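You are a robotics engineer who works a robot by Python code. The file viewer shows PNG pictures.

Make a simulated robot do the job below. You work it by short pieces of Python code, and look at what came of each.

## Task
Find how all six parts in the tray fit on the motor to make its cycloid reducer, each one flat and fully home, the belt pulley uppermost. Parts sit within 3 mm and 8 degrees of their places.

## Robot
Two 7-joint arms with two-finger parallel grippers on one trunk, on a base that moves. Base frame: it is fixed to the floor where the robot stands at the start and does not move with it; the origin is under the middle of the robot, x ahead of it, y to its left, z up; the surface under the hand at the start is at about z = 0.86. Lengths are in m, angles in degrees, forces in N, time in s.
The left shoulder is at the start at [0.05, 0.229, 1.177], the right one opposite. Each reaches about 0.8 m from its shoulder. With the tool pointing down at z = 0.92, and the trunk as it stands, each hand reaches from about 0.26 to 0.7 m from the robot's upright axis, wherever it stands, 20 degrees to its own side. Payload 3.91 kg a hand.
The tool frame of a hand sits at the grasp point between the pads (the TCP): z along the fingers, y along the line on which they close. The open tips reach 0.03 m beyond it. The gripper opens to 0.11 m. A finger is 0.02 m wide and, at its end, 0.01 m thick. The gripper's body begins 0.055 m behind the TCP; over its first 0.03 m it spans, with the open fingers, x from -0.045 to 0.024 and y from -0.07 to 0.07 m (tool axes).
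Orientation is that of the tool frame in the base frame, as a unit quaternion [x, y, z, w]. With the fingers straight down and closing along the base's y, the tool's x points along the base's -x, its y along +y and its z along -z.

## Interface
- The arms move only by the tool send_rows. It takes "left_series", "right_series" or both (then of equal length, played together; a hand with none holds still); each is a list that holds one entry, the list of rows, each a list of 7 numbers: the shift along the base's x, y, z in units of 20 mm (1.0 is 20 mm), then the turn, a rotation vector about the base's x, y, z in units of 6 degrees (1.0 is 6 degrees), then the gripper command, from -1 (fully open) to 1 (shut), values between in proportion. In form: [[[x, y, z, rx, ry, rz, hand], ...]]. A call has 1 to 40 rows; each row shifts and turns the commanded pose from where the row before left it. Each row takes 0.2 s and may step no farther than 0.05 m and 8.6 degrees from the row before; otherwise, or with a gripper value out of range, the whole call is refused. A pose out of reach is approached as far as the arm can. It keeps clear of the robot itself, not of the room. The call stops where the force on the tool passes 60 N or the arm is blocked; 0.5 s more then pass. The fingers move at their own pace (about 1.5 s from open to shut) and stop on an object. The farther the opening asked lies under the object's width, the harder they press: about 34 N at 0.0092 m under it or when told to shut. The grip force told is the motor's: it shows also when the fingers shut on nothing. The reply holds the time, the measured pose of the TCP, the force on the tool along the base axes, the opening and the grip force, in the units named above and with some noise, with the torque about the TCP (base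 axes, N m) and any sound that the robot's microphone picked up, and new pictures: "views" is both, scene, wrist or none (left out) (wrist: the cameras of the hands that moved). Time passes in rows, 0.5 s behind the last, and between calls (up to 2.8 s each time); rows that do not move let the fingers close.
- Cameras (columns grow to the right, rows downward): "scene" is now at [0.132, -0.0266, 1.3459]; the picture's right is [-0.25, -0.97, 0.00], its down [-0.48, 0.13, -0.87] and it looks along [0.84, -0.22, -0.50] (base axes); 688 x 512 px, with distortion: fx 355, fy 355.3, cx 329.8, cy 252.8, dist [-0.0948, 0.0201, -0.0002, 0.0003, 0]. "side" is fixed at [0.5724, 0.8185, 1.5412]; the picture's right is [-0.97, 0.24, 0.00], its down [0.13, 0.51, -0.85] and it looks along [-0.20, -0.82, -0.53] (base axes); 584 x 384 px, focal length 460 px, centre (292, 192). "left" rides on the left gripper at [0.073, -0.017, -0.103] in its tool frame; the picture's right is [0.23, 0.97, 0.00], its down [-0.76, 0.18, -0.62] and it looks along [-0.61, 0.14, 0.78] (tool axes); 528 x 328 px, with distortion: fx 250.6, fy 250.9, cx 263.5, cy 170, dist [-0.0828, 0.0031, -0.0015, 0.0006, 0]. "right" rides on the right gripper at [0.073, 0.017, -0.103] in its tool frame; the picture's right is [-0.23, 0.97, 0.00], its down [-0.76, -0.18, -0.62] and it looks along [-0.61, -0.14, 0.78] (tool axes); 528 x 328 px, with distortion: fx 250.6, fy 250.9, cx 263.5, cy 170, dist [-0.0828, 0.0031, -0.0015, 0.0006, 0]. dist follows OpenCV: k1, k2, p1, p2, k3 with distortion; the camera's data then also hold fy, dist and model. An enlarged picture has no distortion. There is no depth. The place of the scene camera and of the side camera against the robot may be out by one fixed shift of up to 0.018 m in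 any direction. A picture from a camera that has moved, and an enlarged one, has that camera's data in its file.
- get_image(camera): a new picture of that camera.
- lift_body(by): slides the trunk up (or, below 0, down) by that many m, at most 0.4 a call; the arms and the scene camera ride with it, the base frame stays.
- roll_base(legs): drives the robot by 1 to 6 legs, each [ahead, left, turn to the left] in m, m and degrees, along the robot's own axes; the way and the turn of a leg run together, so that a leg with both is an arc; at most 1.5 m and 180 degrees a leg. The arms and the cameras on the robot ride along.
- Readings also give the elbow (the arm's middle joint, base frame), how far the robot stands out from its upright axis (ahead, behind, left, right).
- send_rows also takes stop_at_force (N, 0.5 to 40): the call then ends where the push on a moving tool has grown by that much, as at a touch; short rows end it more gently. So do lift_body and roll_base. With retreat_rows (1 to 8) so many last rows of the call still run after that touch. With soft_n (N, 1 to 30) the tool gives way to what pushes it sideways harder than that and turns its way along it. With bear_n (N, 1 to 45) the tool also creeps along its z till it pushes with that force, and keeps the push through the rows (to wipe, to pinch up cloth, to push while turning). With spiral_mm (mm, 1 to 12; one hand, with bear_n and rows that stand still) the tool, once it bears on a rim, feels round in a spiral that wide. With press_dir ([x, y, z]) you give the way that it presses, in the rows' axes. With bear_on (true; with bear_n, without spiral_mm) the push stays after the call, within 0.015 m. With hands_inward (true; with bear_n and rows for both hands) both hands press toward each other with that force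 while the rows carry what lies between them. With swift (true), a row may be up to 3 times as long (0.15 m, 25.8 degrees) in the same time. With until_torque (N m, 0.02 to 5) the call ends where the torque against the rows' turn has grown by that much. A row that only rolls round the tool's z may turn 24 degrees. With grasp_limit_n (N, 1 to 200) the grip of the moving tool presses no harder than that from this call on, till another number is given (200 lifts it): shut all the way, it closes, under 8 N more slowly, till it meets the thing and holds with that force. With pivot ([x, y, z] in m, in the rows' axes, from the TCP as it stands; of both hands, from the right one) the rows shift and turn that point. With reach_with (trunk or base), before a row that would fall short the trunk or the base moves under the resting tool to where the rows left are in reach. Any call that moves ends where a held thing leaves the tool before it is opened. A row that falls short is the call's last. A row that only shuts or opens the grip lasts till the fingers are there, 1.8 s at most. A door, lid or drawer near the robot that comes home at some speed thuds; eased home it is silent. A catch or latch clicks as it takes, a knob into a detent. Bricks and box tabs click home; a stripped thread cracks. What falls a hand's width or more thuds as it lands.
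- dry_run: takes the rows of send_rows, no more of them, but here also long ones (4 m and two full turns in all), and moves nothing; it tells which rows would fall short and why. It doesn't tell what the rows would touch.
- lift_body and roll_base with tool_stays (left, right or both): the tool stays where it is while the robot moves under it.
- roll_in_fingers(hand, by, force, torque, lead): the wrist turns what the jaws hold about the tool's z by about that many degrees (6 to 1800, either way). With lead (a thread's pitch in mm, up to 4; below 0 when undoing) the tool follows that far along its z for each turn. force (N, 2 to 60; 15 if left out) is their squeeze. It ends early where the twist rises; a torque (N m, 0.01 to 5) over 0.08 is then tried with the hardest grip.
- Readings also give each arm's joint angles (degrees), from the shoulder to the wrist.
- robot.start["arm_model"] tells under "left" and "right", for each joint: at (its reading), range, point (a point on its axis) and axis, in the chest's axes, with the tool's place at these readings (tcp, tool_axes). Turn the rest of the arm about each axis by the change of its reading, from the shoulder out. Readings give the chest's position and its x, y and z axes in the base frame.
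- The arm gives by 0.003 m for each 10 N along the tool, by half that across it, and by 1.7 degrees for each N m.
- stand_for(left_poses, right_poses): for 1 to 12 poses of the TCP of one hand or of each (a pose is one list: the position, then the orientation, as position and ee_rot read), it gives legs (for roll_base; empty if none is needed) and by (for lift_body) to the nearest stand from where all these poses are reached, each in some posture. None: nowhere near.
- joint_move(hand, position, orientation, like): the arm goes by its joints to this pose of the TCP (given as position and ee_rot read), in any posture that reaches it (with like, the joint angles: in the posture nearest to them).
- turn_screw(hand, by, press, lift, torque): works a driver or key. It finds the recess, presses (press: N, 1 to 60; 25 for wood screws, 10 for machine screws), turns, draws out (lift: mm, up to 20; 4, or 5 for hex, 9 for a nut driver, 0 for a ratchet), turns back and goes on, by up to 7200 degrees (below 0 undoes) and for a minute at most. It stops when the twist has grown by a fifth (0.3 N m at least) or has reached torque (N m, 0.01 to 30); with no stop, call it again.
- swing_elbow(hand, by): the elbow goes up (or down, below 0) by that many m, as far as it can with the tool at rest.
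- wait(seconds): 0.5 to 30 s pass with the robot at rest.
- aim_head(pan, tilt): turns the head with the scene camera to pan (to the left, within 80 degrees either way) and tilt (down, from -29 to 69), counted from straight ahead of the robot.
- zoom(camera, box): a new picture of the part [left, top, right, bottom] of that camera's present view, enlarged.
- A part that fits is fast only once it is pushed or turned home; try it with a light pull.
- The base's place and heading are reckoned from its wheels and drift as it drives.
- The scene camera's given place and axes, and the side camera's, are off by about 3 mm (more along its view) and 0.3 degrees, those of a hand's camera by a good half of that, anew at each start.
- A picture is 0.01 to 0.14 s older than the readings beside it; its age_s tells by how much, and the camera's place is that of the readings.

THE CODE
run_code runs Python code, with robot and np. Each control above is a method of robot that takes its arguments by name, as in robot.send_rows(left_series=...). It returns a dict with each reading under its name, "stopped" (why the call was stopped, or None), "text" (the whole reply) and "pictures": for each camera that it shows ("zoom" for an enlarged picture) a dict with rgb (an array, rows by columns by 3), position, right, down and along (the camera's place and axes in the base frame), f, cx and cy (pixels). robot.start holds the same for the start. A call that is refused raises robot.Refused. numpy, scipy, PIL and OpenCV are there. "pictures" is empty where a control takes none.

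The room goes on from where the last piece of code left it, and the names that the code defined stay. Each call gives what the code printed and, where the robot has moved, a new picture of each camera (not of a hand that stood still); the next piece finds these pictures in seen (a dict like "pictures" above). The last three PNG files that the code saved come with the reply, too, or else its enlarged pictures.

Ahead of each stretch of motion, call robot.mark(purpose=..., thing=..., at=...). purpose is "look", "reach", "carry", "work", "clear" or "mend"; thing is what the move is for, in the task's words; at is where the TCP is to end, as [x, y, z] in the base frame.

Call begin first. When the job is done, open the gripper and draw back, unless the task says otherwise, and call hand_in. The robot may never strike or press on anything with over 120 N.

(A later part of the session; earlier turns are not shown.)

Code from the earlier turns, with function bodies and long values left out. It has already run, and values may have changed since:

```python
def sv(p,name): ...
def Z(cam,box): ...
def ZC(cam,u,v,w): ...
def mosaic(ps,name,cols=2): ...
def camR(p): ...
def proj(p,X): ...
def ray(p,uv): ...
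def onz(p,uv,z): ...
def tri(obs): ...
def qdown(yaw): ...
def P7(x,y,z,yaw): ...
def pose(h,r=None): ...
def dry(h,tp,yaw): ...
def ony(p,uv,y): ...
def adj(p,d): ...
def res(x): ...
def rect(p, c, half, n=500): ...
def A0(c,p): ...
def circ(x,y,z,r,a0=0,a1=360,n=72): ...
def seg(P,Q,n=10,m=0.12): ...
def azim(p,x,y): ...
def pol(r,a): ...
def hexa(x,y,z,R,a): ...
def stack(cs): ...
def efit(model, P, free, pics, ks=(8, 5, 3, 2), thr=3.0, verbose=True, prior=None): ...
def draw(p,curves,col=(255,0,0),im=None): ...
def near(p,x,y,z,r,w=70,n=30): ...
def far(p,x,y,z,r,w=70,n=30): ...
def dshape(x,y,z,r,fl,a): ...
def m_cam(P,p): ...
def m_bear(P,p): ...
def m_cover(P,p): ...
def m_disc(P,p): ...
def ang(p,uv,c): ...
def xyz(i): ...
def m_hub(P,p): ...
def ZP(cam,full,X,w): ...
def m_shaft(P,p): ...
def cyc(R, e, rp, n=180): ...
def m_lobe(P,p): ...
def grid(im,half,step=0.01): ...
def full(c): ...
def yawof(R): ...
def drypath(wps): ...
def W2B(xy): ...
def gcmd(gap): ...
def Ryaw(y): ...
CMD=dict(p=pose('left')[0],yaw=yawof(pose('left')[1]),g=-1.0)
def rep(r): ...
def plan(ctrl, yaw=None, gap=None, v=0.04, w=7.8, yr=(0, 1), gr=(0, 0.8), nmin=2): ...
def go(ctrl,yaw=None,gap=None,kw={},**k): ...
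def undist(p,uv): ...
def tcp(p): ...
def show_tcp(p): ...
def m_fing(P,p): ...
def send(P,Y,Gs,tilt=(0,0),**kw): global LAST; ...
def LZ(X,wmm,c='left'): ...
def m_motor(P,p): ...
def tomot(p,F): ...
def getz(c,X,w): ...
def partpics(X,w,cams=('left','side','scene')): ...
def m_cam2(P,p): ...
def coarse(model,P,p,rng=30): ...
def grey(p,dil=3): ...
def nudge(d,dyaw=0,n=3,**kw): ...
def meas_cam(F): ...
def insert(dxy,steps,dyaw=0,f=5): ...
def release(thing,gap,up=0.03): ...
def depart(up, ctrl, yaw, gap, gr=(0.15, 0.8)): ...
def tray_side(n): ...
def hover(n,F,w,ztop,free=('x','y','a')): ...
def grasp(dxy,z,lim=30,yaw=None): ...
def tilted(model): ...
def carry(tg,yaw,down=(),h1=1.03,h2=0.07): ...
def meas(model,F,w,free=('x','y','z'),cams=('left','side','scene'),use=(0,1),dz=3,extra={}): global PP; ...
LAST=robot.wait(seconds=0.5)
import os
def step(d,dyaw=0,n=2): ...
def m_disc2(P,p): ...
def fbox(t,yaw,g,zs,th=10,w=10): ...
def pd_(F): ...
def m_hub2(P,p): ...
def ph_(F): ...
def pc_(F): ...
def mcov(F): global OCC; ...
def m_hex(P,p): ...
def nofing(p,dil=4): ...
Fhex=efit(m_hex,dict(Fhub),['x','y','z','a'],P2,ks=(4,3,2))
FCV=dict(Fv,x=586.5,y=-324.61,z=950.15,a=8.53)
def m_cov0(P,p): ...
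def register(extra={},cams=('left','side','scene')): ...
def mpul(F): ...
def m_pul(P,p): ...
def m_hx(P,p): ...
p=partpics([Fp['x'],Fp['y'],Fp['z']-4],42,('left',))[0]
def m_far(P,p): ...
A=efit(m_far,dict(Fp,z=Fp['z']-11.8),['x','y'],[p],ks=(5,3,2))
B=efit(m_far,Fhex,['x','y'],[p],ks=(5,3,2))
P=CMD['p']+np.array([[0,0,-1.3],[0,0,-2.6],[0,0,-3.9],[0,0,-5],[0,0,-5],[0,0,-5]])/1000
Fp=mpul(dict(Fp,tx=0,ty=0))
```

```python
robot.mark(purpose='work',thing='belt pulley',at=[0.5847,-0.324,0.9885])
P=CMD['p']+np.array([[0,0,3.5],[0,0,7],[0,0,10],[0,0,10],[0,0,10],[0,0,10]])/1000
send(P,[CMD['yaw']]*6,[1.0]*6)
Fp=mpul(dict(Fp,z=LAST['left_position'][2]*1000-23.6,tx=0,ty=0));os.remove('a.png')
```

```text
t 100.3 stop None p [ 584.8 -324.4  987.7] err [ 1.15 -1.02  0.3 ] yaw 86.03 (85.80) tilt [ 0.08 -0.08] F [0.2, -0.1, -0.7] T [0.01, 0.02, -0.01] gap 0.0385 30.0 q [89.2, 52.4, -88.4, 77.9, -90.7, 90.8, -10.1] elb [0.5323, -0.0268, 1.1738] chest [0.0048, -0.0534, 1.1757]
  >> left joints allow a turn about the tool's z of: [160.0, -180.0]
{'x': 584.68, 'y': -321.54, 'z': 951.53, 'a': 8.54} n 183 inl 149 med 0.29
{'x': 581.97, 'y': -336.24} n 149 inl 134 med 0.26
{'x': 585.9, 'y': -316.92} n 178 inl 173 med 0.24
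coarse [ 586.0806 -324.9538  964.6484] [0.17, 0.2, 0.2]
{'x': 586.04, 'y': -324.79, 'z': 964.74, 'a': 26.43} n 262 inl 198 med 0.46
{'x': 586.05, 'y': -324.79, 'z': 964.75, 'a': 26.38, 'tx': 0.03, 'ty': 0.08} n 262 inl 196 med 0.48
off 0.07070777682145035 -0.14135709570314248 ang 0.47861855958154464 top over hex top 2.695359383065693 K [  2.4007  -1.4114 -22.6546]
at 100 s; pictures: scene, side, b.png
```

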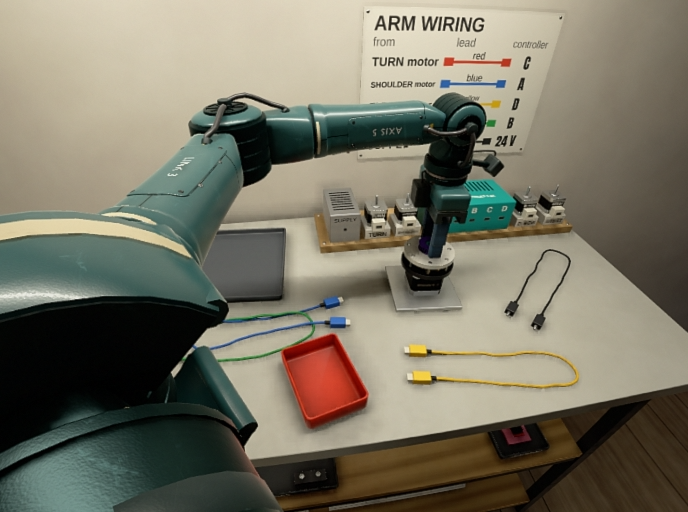

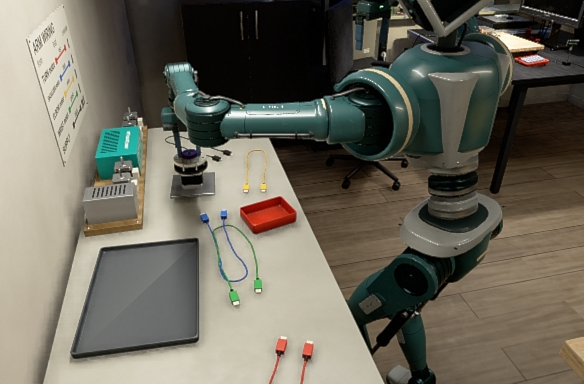

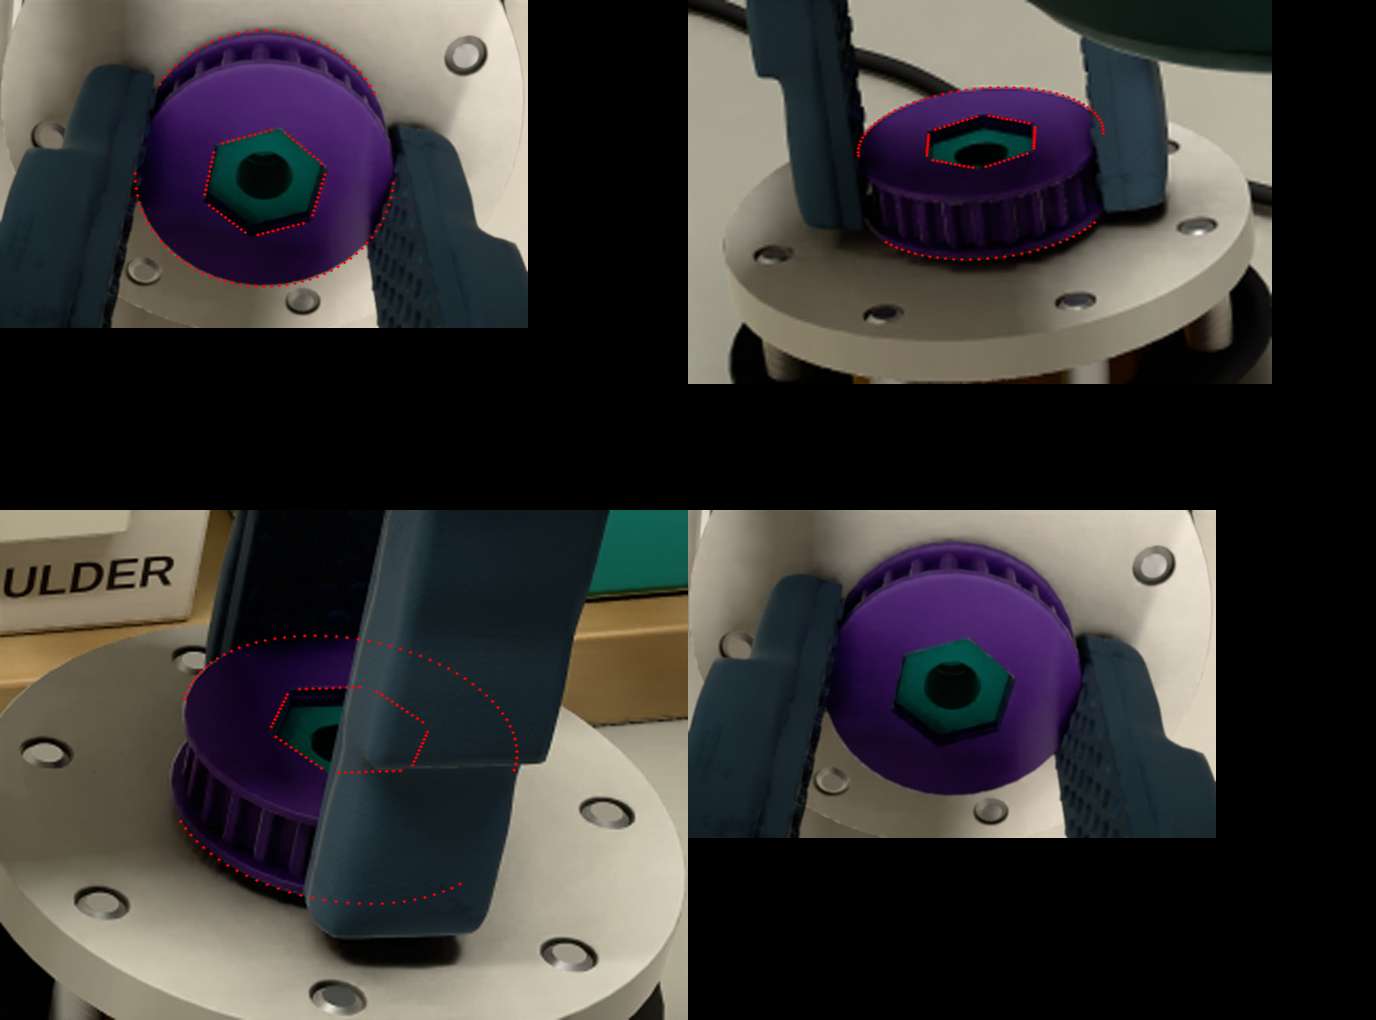

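```python
robot.mark(purpose='mend',thing='belt pulley',at=[0.5847,-0.324,1.002])
P=CMD['p']+np.array([[0,0,3],[0,0,7],[0,0,10.5],[0,0,13],[0,0,13]])/1000
send(P,[CMD['yaw']]*5,[1.0]*5)
Fp=mpul(dict(Fp,z=Fp['z']+13,a=26,tx=0,ty=0));os.remove('a.png')
p=partpics([Fp['x'],Fp['y'],Fp['z']-4],42,('left',))[0];p.pop('mask')
A=efit(m_far,dict(Fp,z=Fp['z']-11.8),['x','y','a'],[p],ks=(5,3,2));B=efit(m_far,Fhex,['x','y','a'],[p],ks=(5,3,2));print('hand camera',A['x']-B['x'],A['y']-B['y'],A['a']-B['a'])
```

```text
t 101.4 stop None p [ 585.7 -322.5 1001.3] err [2.05 0.88 0.9 ] yaw 86.03 (85.80) tilt [ 0.08 -0.08] F [0.1, -0.6, -0.7] T [-0.01, 0.02, 0.02] gap 0.0385 30.7 q [90.5, 52.4, -87.9, 77.8, -90.3, 92.4, -10.2] elb [0.5314, -0.0322, 1.1784] chest [0.0048, -0.0534, 1.1757]
  >> left joints allow a turn about the tool's z of: [160.0, -180.0]
{'x': 584.94, 'y': -321.68, 'z': 951.62, 'a': 8.5} n 156 inl 131 med 0.29
{'x': 582.06, 'y': -336.42} n 178 inl 164 med 0.26
{'x': 585.82, 'y': -316.92} n 177 inl 170 med 0.24
coarse [ 586.1322 -324.8739  978.2809] [0.14, 0.18, 0.15]
{'x': 586.14, 'y': -324.74, 'z': 978.35, 'a': 25.77} n 298 inl 203 med 0.48
{'x': 586.15, 'y': -324.75, 'z': 978.36, 'a': 25.89, 'tx': 0.1, 'ty': 0.11} n 296 inl 212 med 0.48
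off 0.1692178208841142 -0.09988261785144914 ang -0.005608215691133012 top over hex top 16.305179435964305 K [  2.4992  -1.3699 -22.0448]
{'x': 586.04, 'y': -324.61, 'a': 25.97} n 20 inl 20 med 0.02
{'x': 586.06, 'y': -324.9, 'a': 26.11} n 20 inl 20 med 0.03
hand camera -0.026647914580394172 0.2863335304415955 -0.1361204805599563
at 101 s; pictures: scene, left, side, b.png
```

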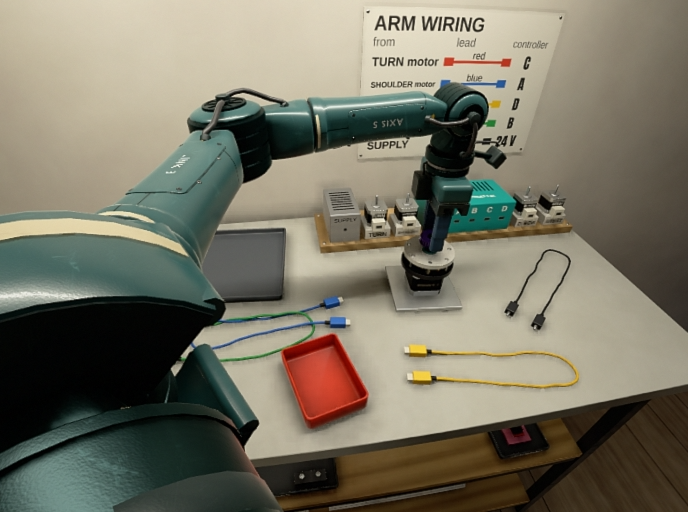

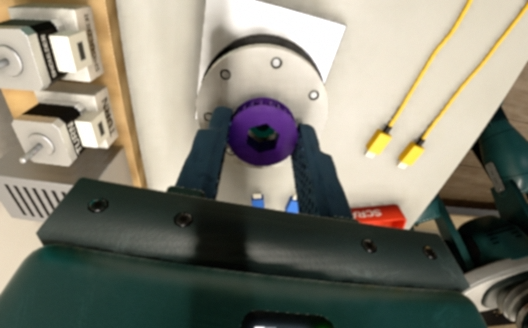

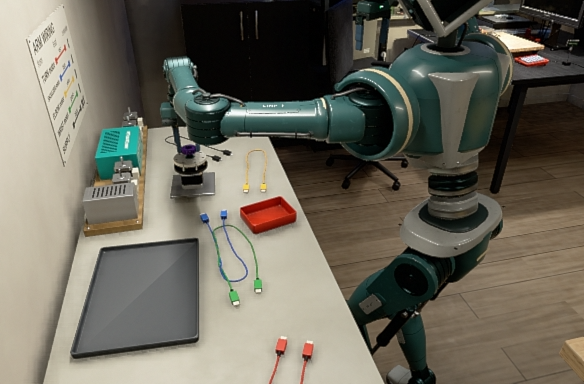

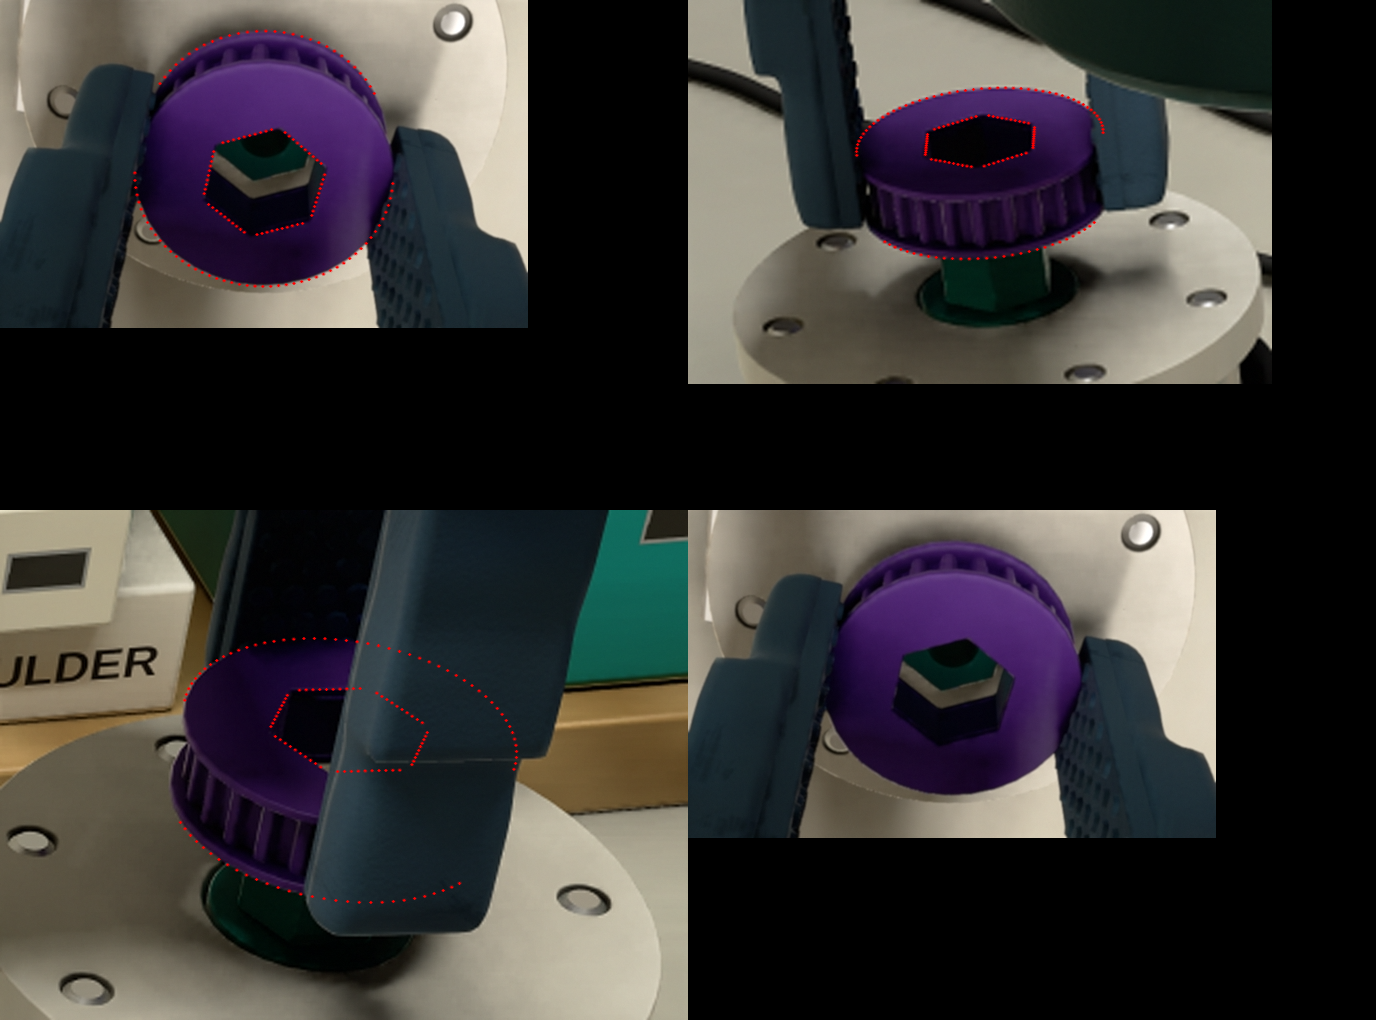

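```python
robot.mark(purpose='work',thing='belt pulley',at=[0.5847,-0.324,0.986])
insert([0,0],[2.6,2.8,3,3.2,3.0,2.4],f=7)
if not LAST['stopped'] and LAST['left_position'][2]<0.989:
    P=CMD['p']+np.array([[0,0,-d] for d in (3,6,9,11.5,13.5,13.5,13.5,13.5)])/1000
    send(P,[CMD['yaw']]*8,[1.0]*8)
Fp=mpul(dict(Fp,z=LAST['left_position'][2]*1000-23.6,tx=0,ty=0));os.remove('a.png')
```

```text
t 103.0 stop None p [ 585.  -325.   986.1] err [ 1.35 -1.62  2.7 ] yaw 86.03 (85.80) tilt [ 0.08 -0.08] F [0.0, -0.4, 2.8] T [0.01, -0.02, -0.03] gap 0.0385 30.4 q [88.8, 52.4, -88.2, 77.9, -91.0, 90.5, -10.1] elb [0.5314, -0.0287, 1.1735] chest [0.0046, -0.0532, 1.1758]
  >> left joints allow a turn about the tool's z of: [160.0, -180.0]
t 104.7 stop None p [ 584.  -324.   984.1] err [ 0.35 -0.62 14.2 ] yaw 86.11 (85.80) tilt [ 0.3  -0.66] F [1.5, 1.5, 24.8] T [0.05, 0.03, 0.02] gap 0.0385 30.4 q [89.5, 52.5, -89.9, 77.8, -90.3, 89.0, -10.3] elb [0.5335, -0.0277, 1.1765] chest [0.0032, -0.0523, 1.1759]
  >> left joints allow a turn about the tool's z of: [160.0, -180.0]
{'x': 585.67, 'y': -321.81, 'z': 950.62, 'a': 8.67} n 179 inl 149 med 0.27
{'x': 581.95, 'y': -336.24} n 149 inl 134 med 0.26
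{'x': 585.79, 'y': -316.94} n 178 inl 174 med 0.25
coarse [ 586.0612 -325.3326  962.5508] [0.16, 0.18, 0.05]
{'x': 585.97, 'y': -325.32, 'z': 962.51, 'a': 29.93} n 273 inl 156 med 0.76
{'x': 585.9, 'y': -325.27, 'z': 962.48, 'a': 29.7, 'tx': -0.16, 'ty': -0.34} n 268 inl 163 med 0.74
off -0.07979921644596288 -0.6204747844442409 ang 3.7963463751293176 top over hex top 0.4268896872431469 K [ 2.2502 -1.8905 -7.4231]
at 105 s; pictures: scene, left, side, b.png
```

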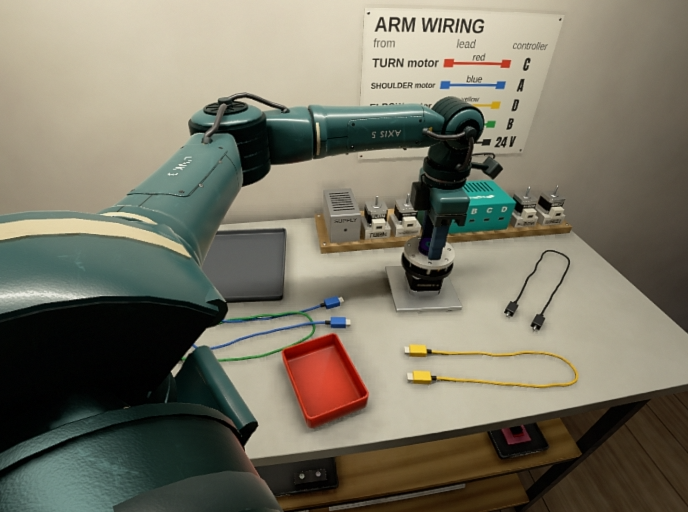

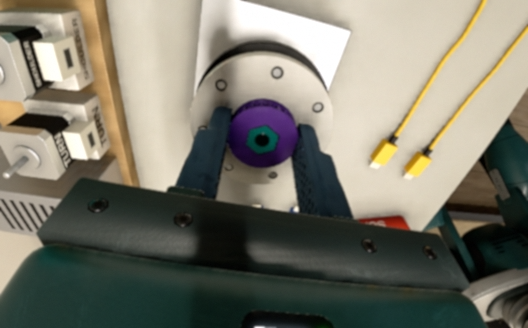

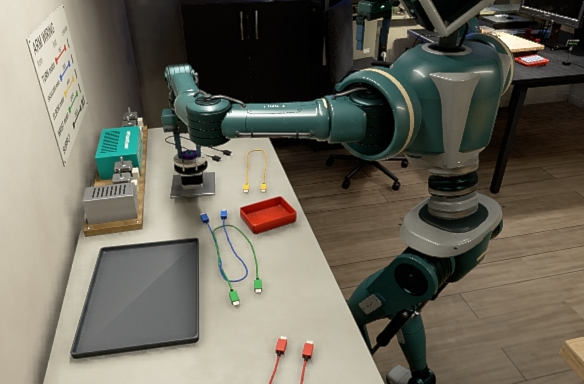

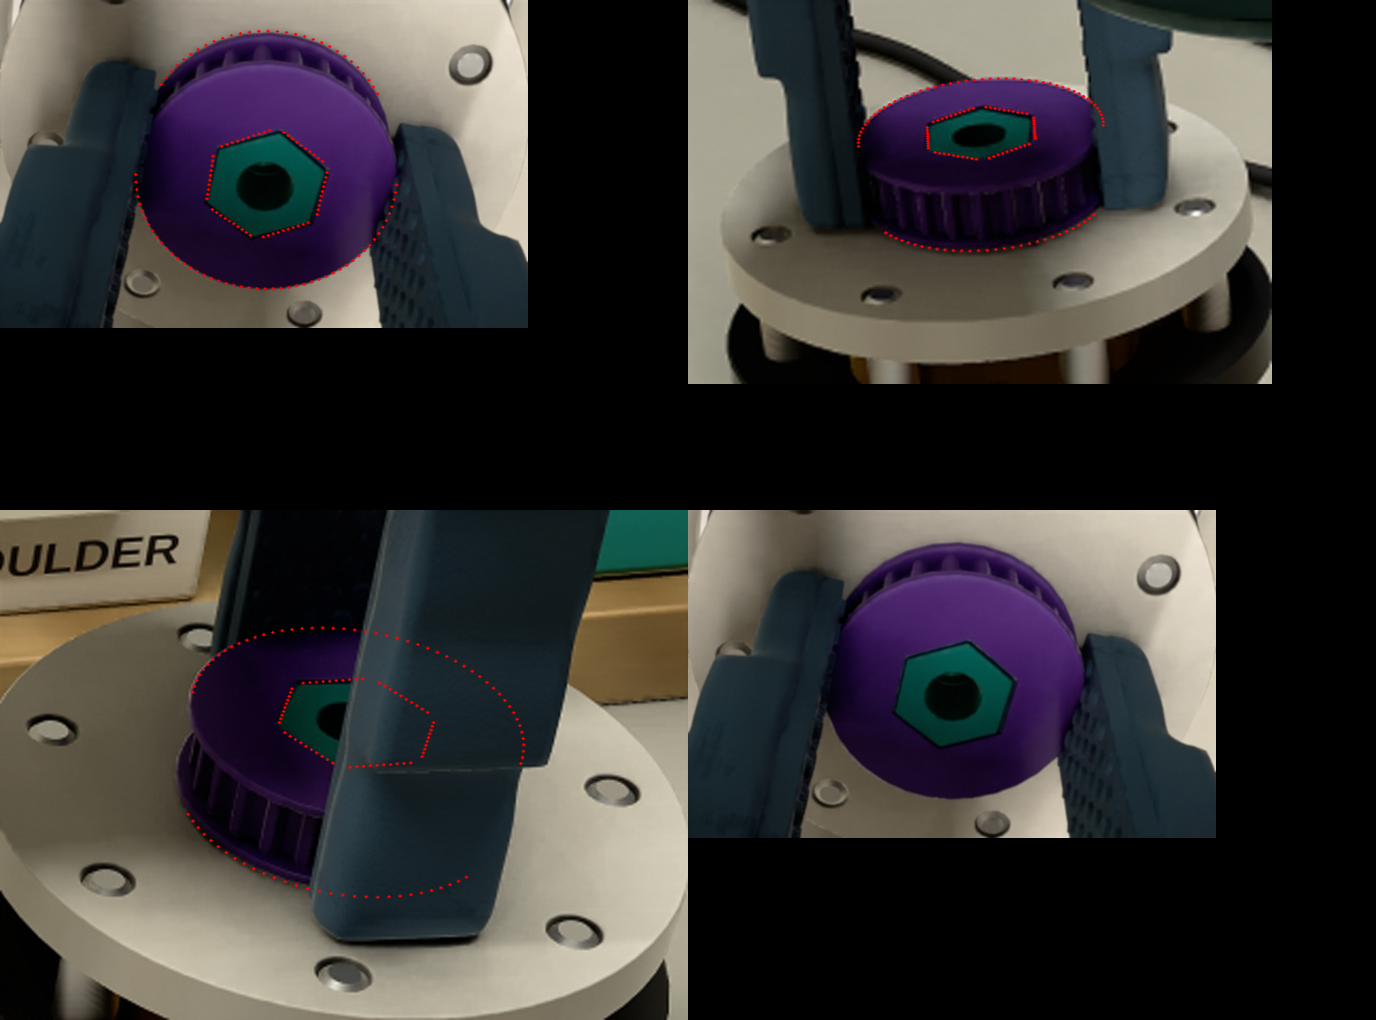

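```python
robot.mark(purpose='clear',thing='belt pulley',at=[0.52,-0.27,1.12])
P=CMD['p']+np.array([[0,0,d] for d in (5,9.5,12.3,12.3)])/1000
send(P,[CMD['yaw']]*4,[1.0,1.0,1.0,gcmd(0.052)])
if LAST['left_finger_gap']<0.046: send([CMD['p']],[CMD['yaw']],[gcmd(0.052)])
assert LAST['left_finger_gap']>0.046
depart(0.02,[[*CMD['p'][:2],1.09],[0.52,-0.27,1.12]],85.8,0.11,gr=(0,0.9))
Fp=dict(Fp,a=26,tx=0,ty=0,y=-324.8)
register(cams=('side','scene'));PP=partpics([586,-325,950],105,('side','scene'))
Fp=efit(tilted(m_pul),Fp,['x','y','z','a','tx','ty'],PP,ks=(4,3,2));Fv=efit(tilted(m_cov0),FCV,['x','y','z','a','tx','ty'],[grey(p) for p in PP],ks=(3,2))
mosaic(PP+[ZC('side',192,172,90),ZC('scene',426,270,120)],'a.png')
```

```text
t 105.8 stop None p [ 584.1 -323.7  984. ] err [ 0.45 -0.32  1.8 ] yaw 86.03 (85.80) tilt [ 0.16 -0.01] F [-0.1, -0.3, 2.8] T [-0.03, 0.06, 0.05] gap 0.0524 0.1 q [89.7, 52.4, -90.0, 78.0, -90.3, 89.7, -10.0] elb [0.5324, -0.0265, 1.1746] chest [0.0042, -0.0538, 1.1761]
  >> left joints allow a turn about the tool's z of: [160.0, -180.0]
t 108.0 stop None p [ 519.9 -270.9 1122.1] err [-0.1 -0.9  2.1] yaw 86.11 (85.80) tilt [0.25 0.23] F [0.0, -1.0, 0.8] T [0.0, -0.02, -0.01] gap 0.1098 0.0 q [102.7, 59.4, -82.4, 95.9, -81.5, 107.9, 2.6] elb [0.5348, 0.0145, 1.2172] chest [0.0044, -0.0539, 1.1762]
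  >> left joints allow a turn about the tool's z of: [170.0, -170.0]
{'x': 581.97, 'y': -336.22} n 192 inl 183 med 0.27
{'x': 585.78, 'y': -316.93} n 191 inl 183 med 0.25
{'x': 586.03, 'y': -324.9, 'z': 962.57, 'a': 25.48, 'tx': 0.01, 'ty': 0.23} n 255 inl 228 med 0.29
{'x': 586.48, 'y': -324.56, 'z': 950.12, 'a': 8.53, 'tx': 0.03, 'ty': 0.16} n 381 inl 341 med 0.27
at 108 s; pictures: scene, left, side, a.png
```

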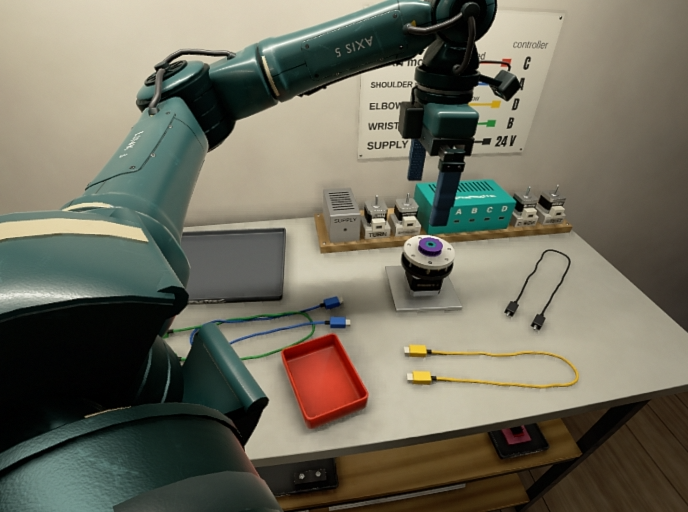

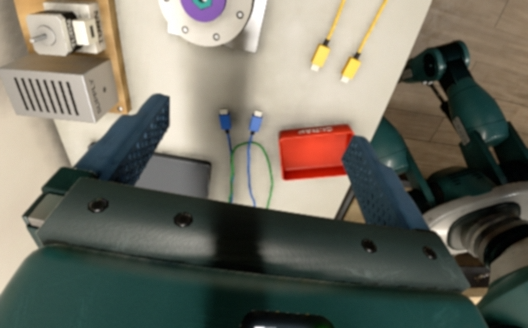

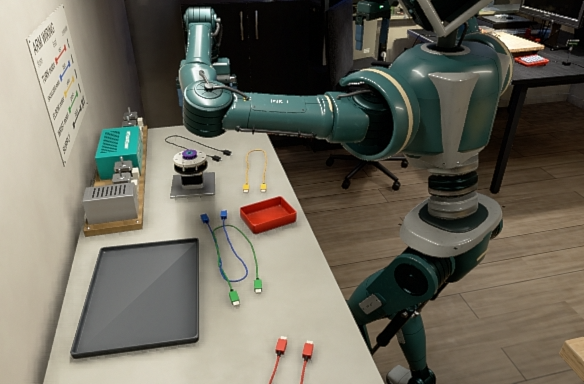

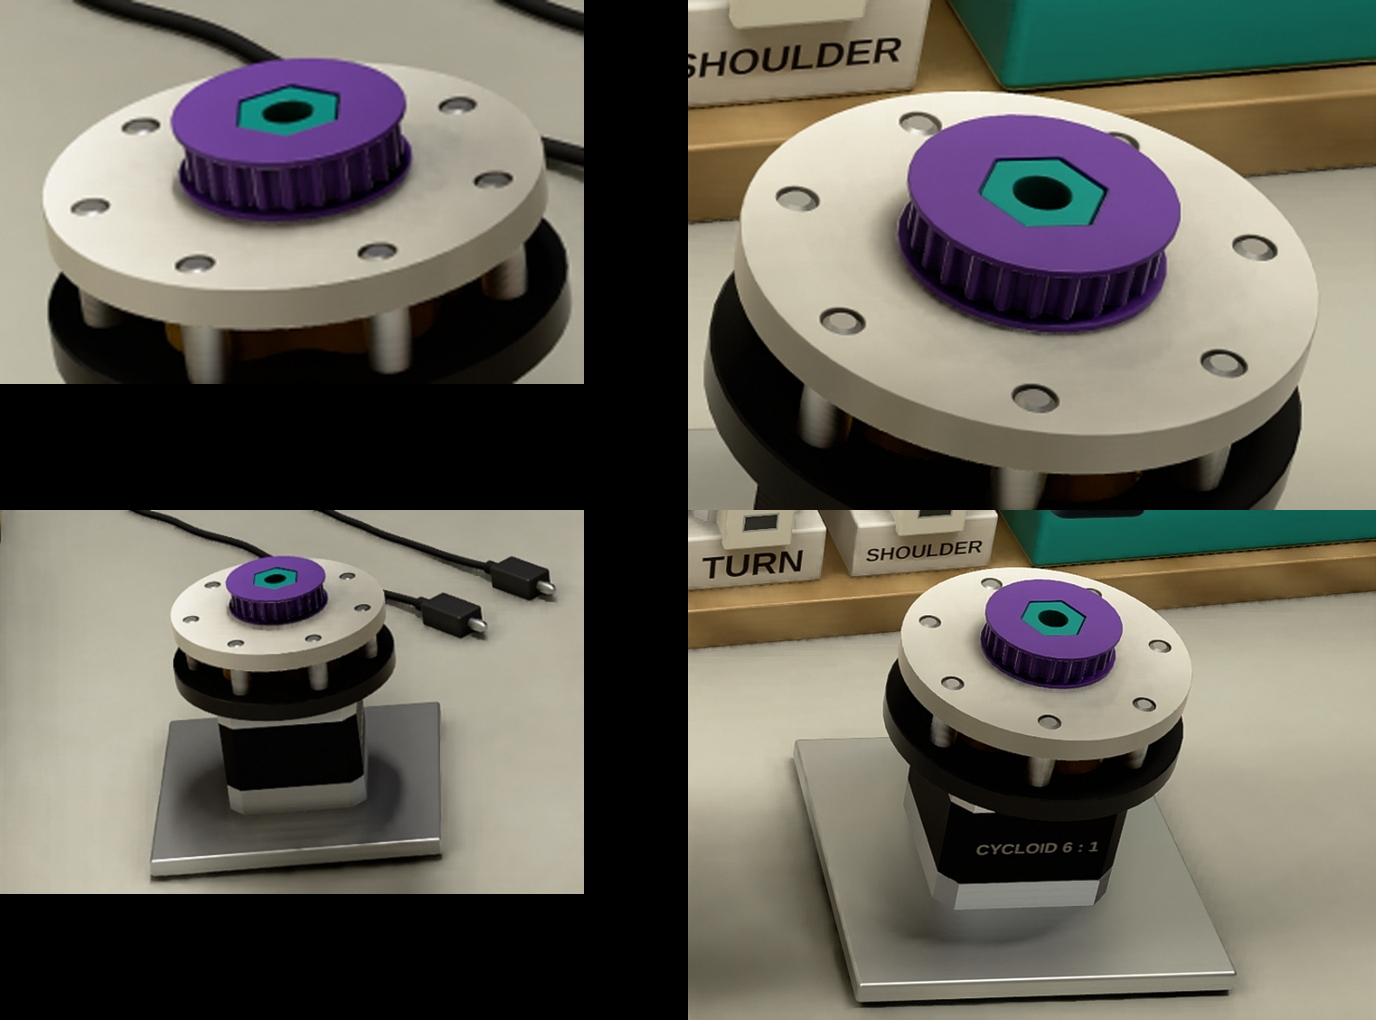

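Request:
hand_in()

```text
Handed in.
```

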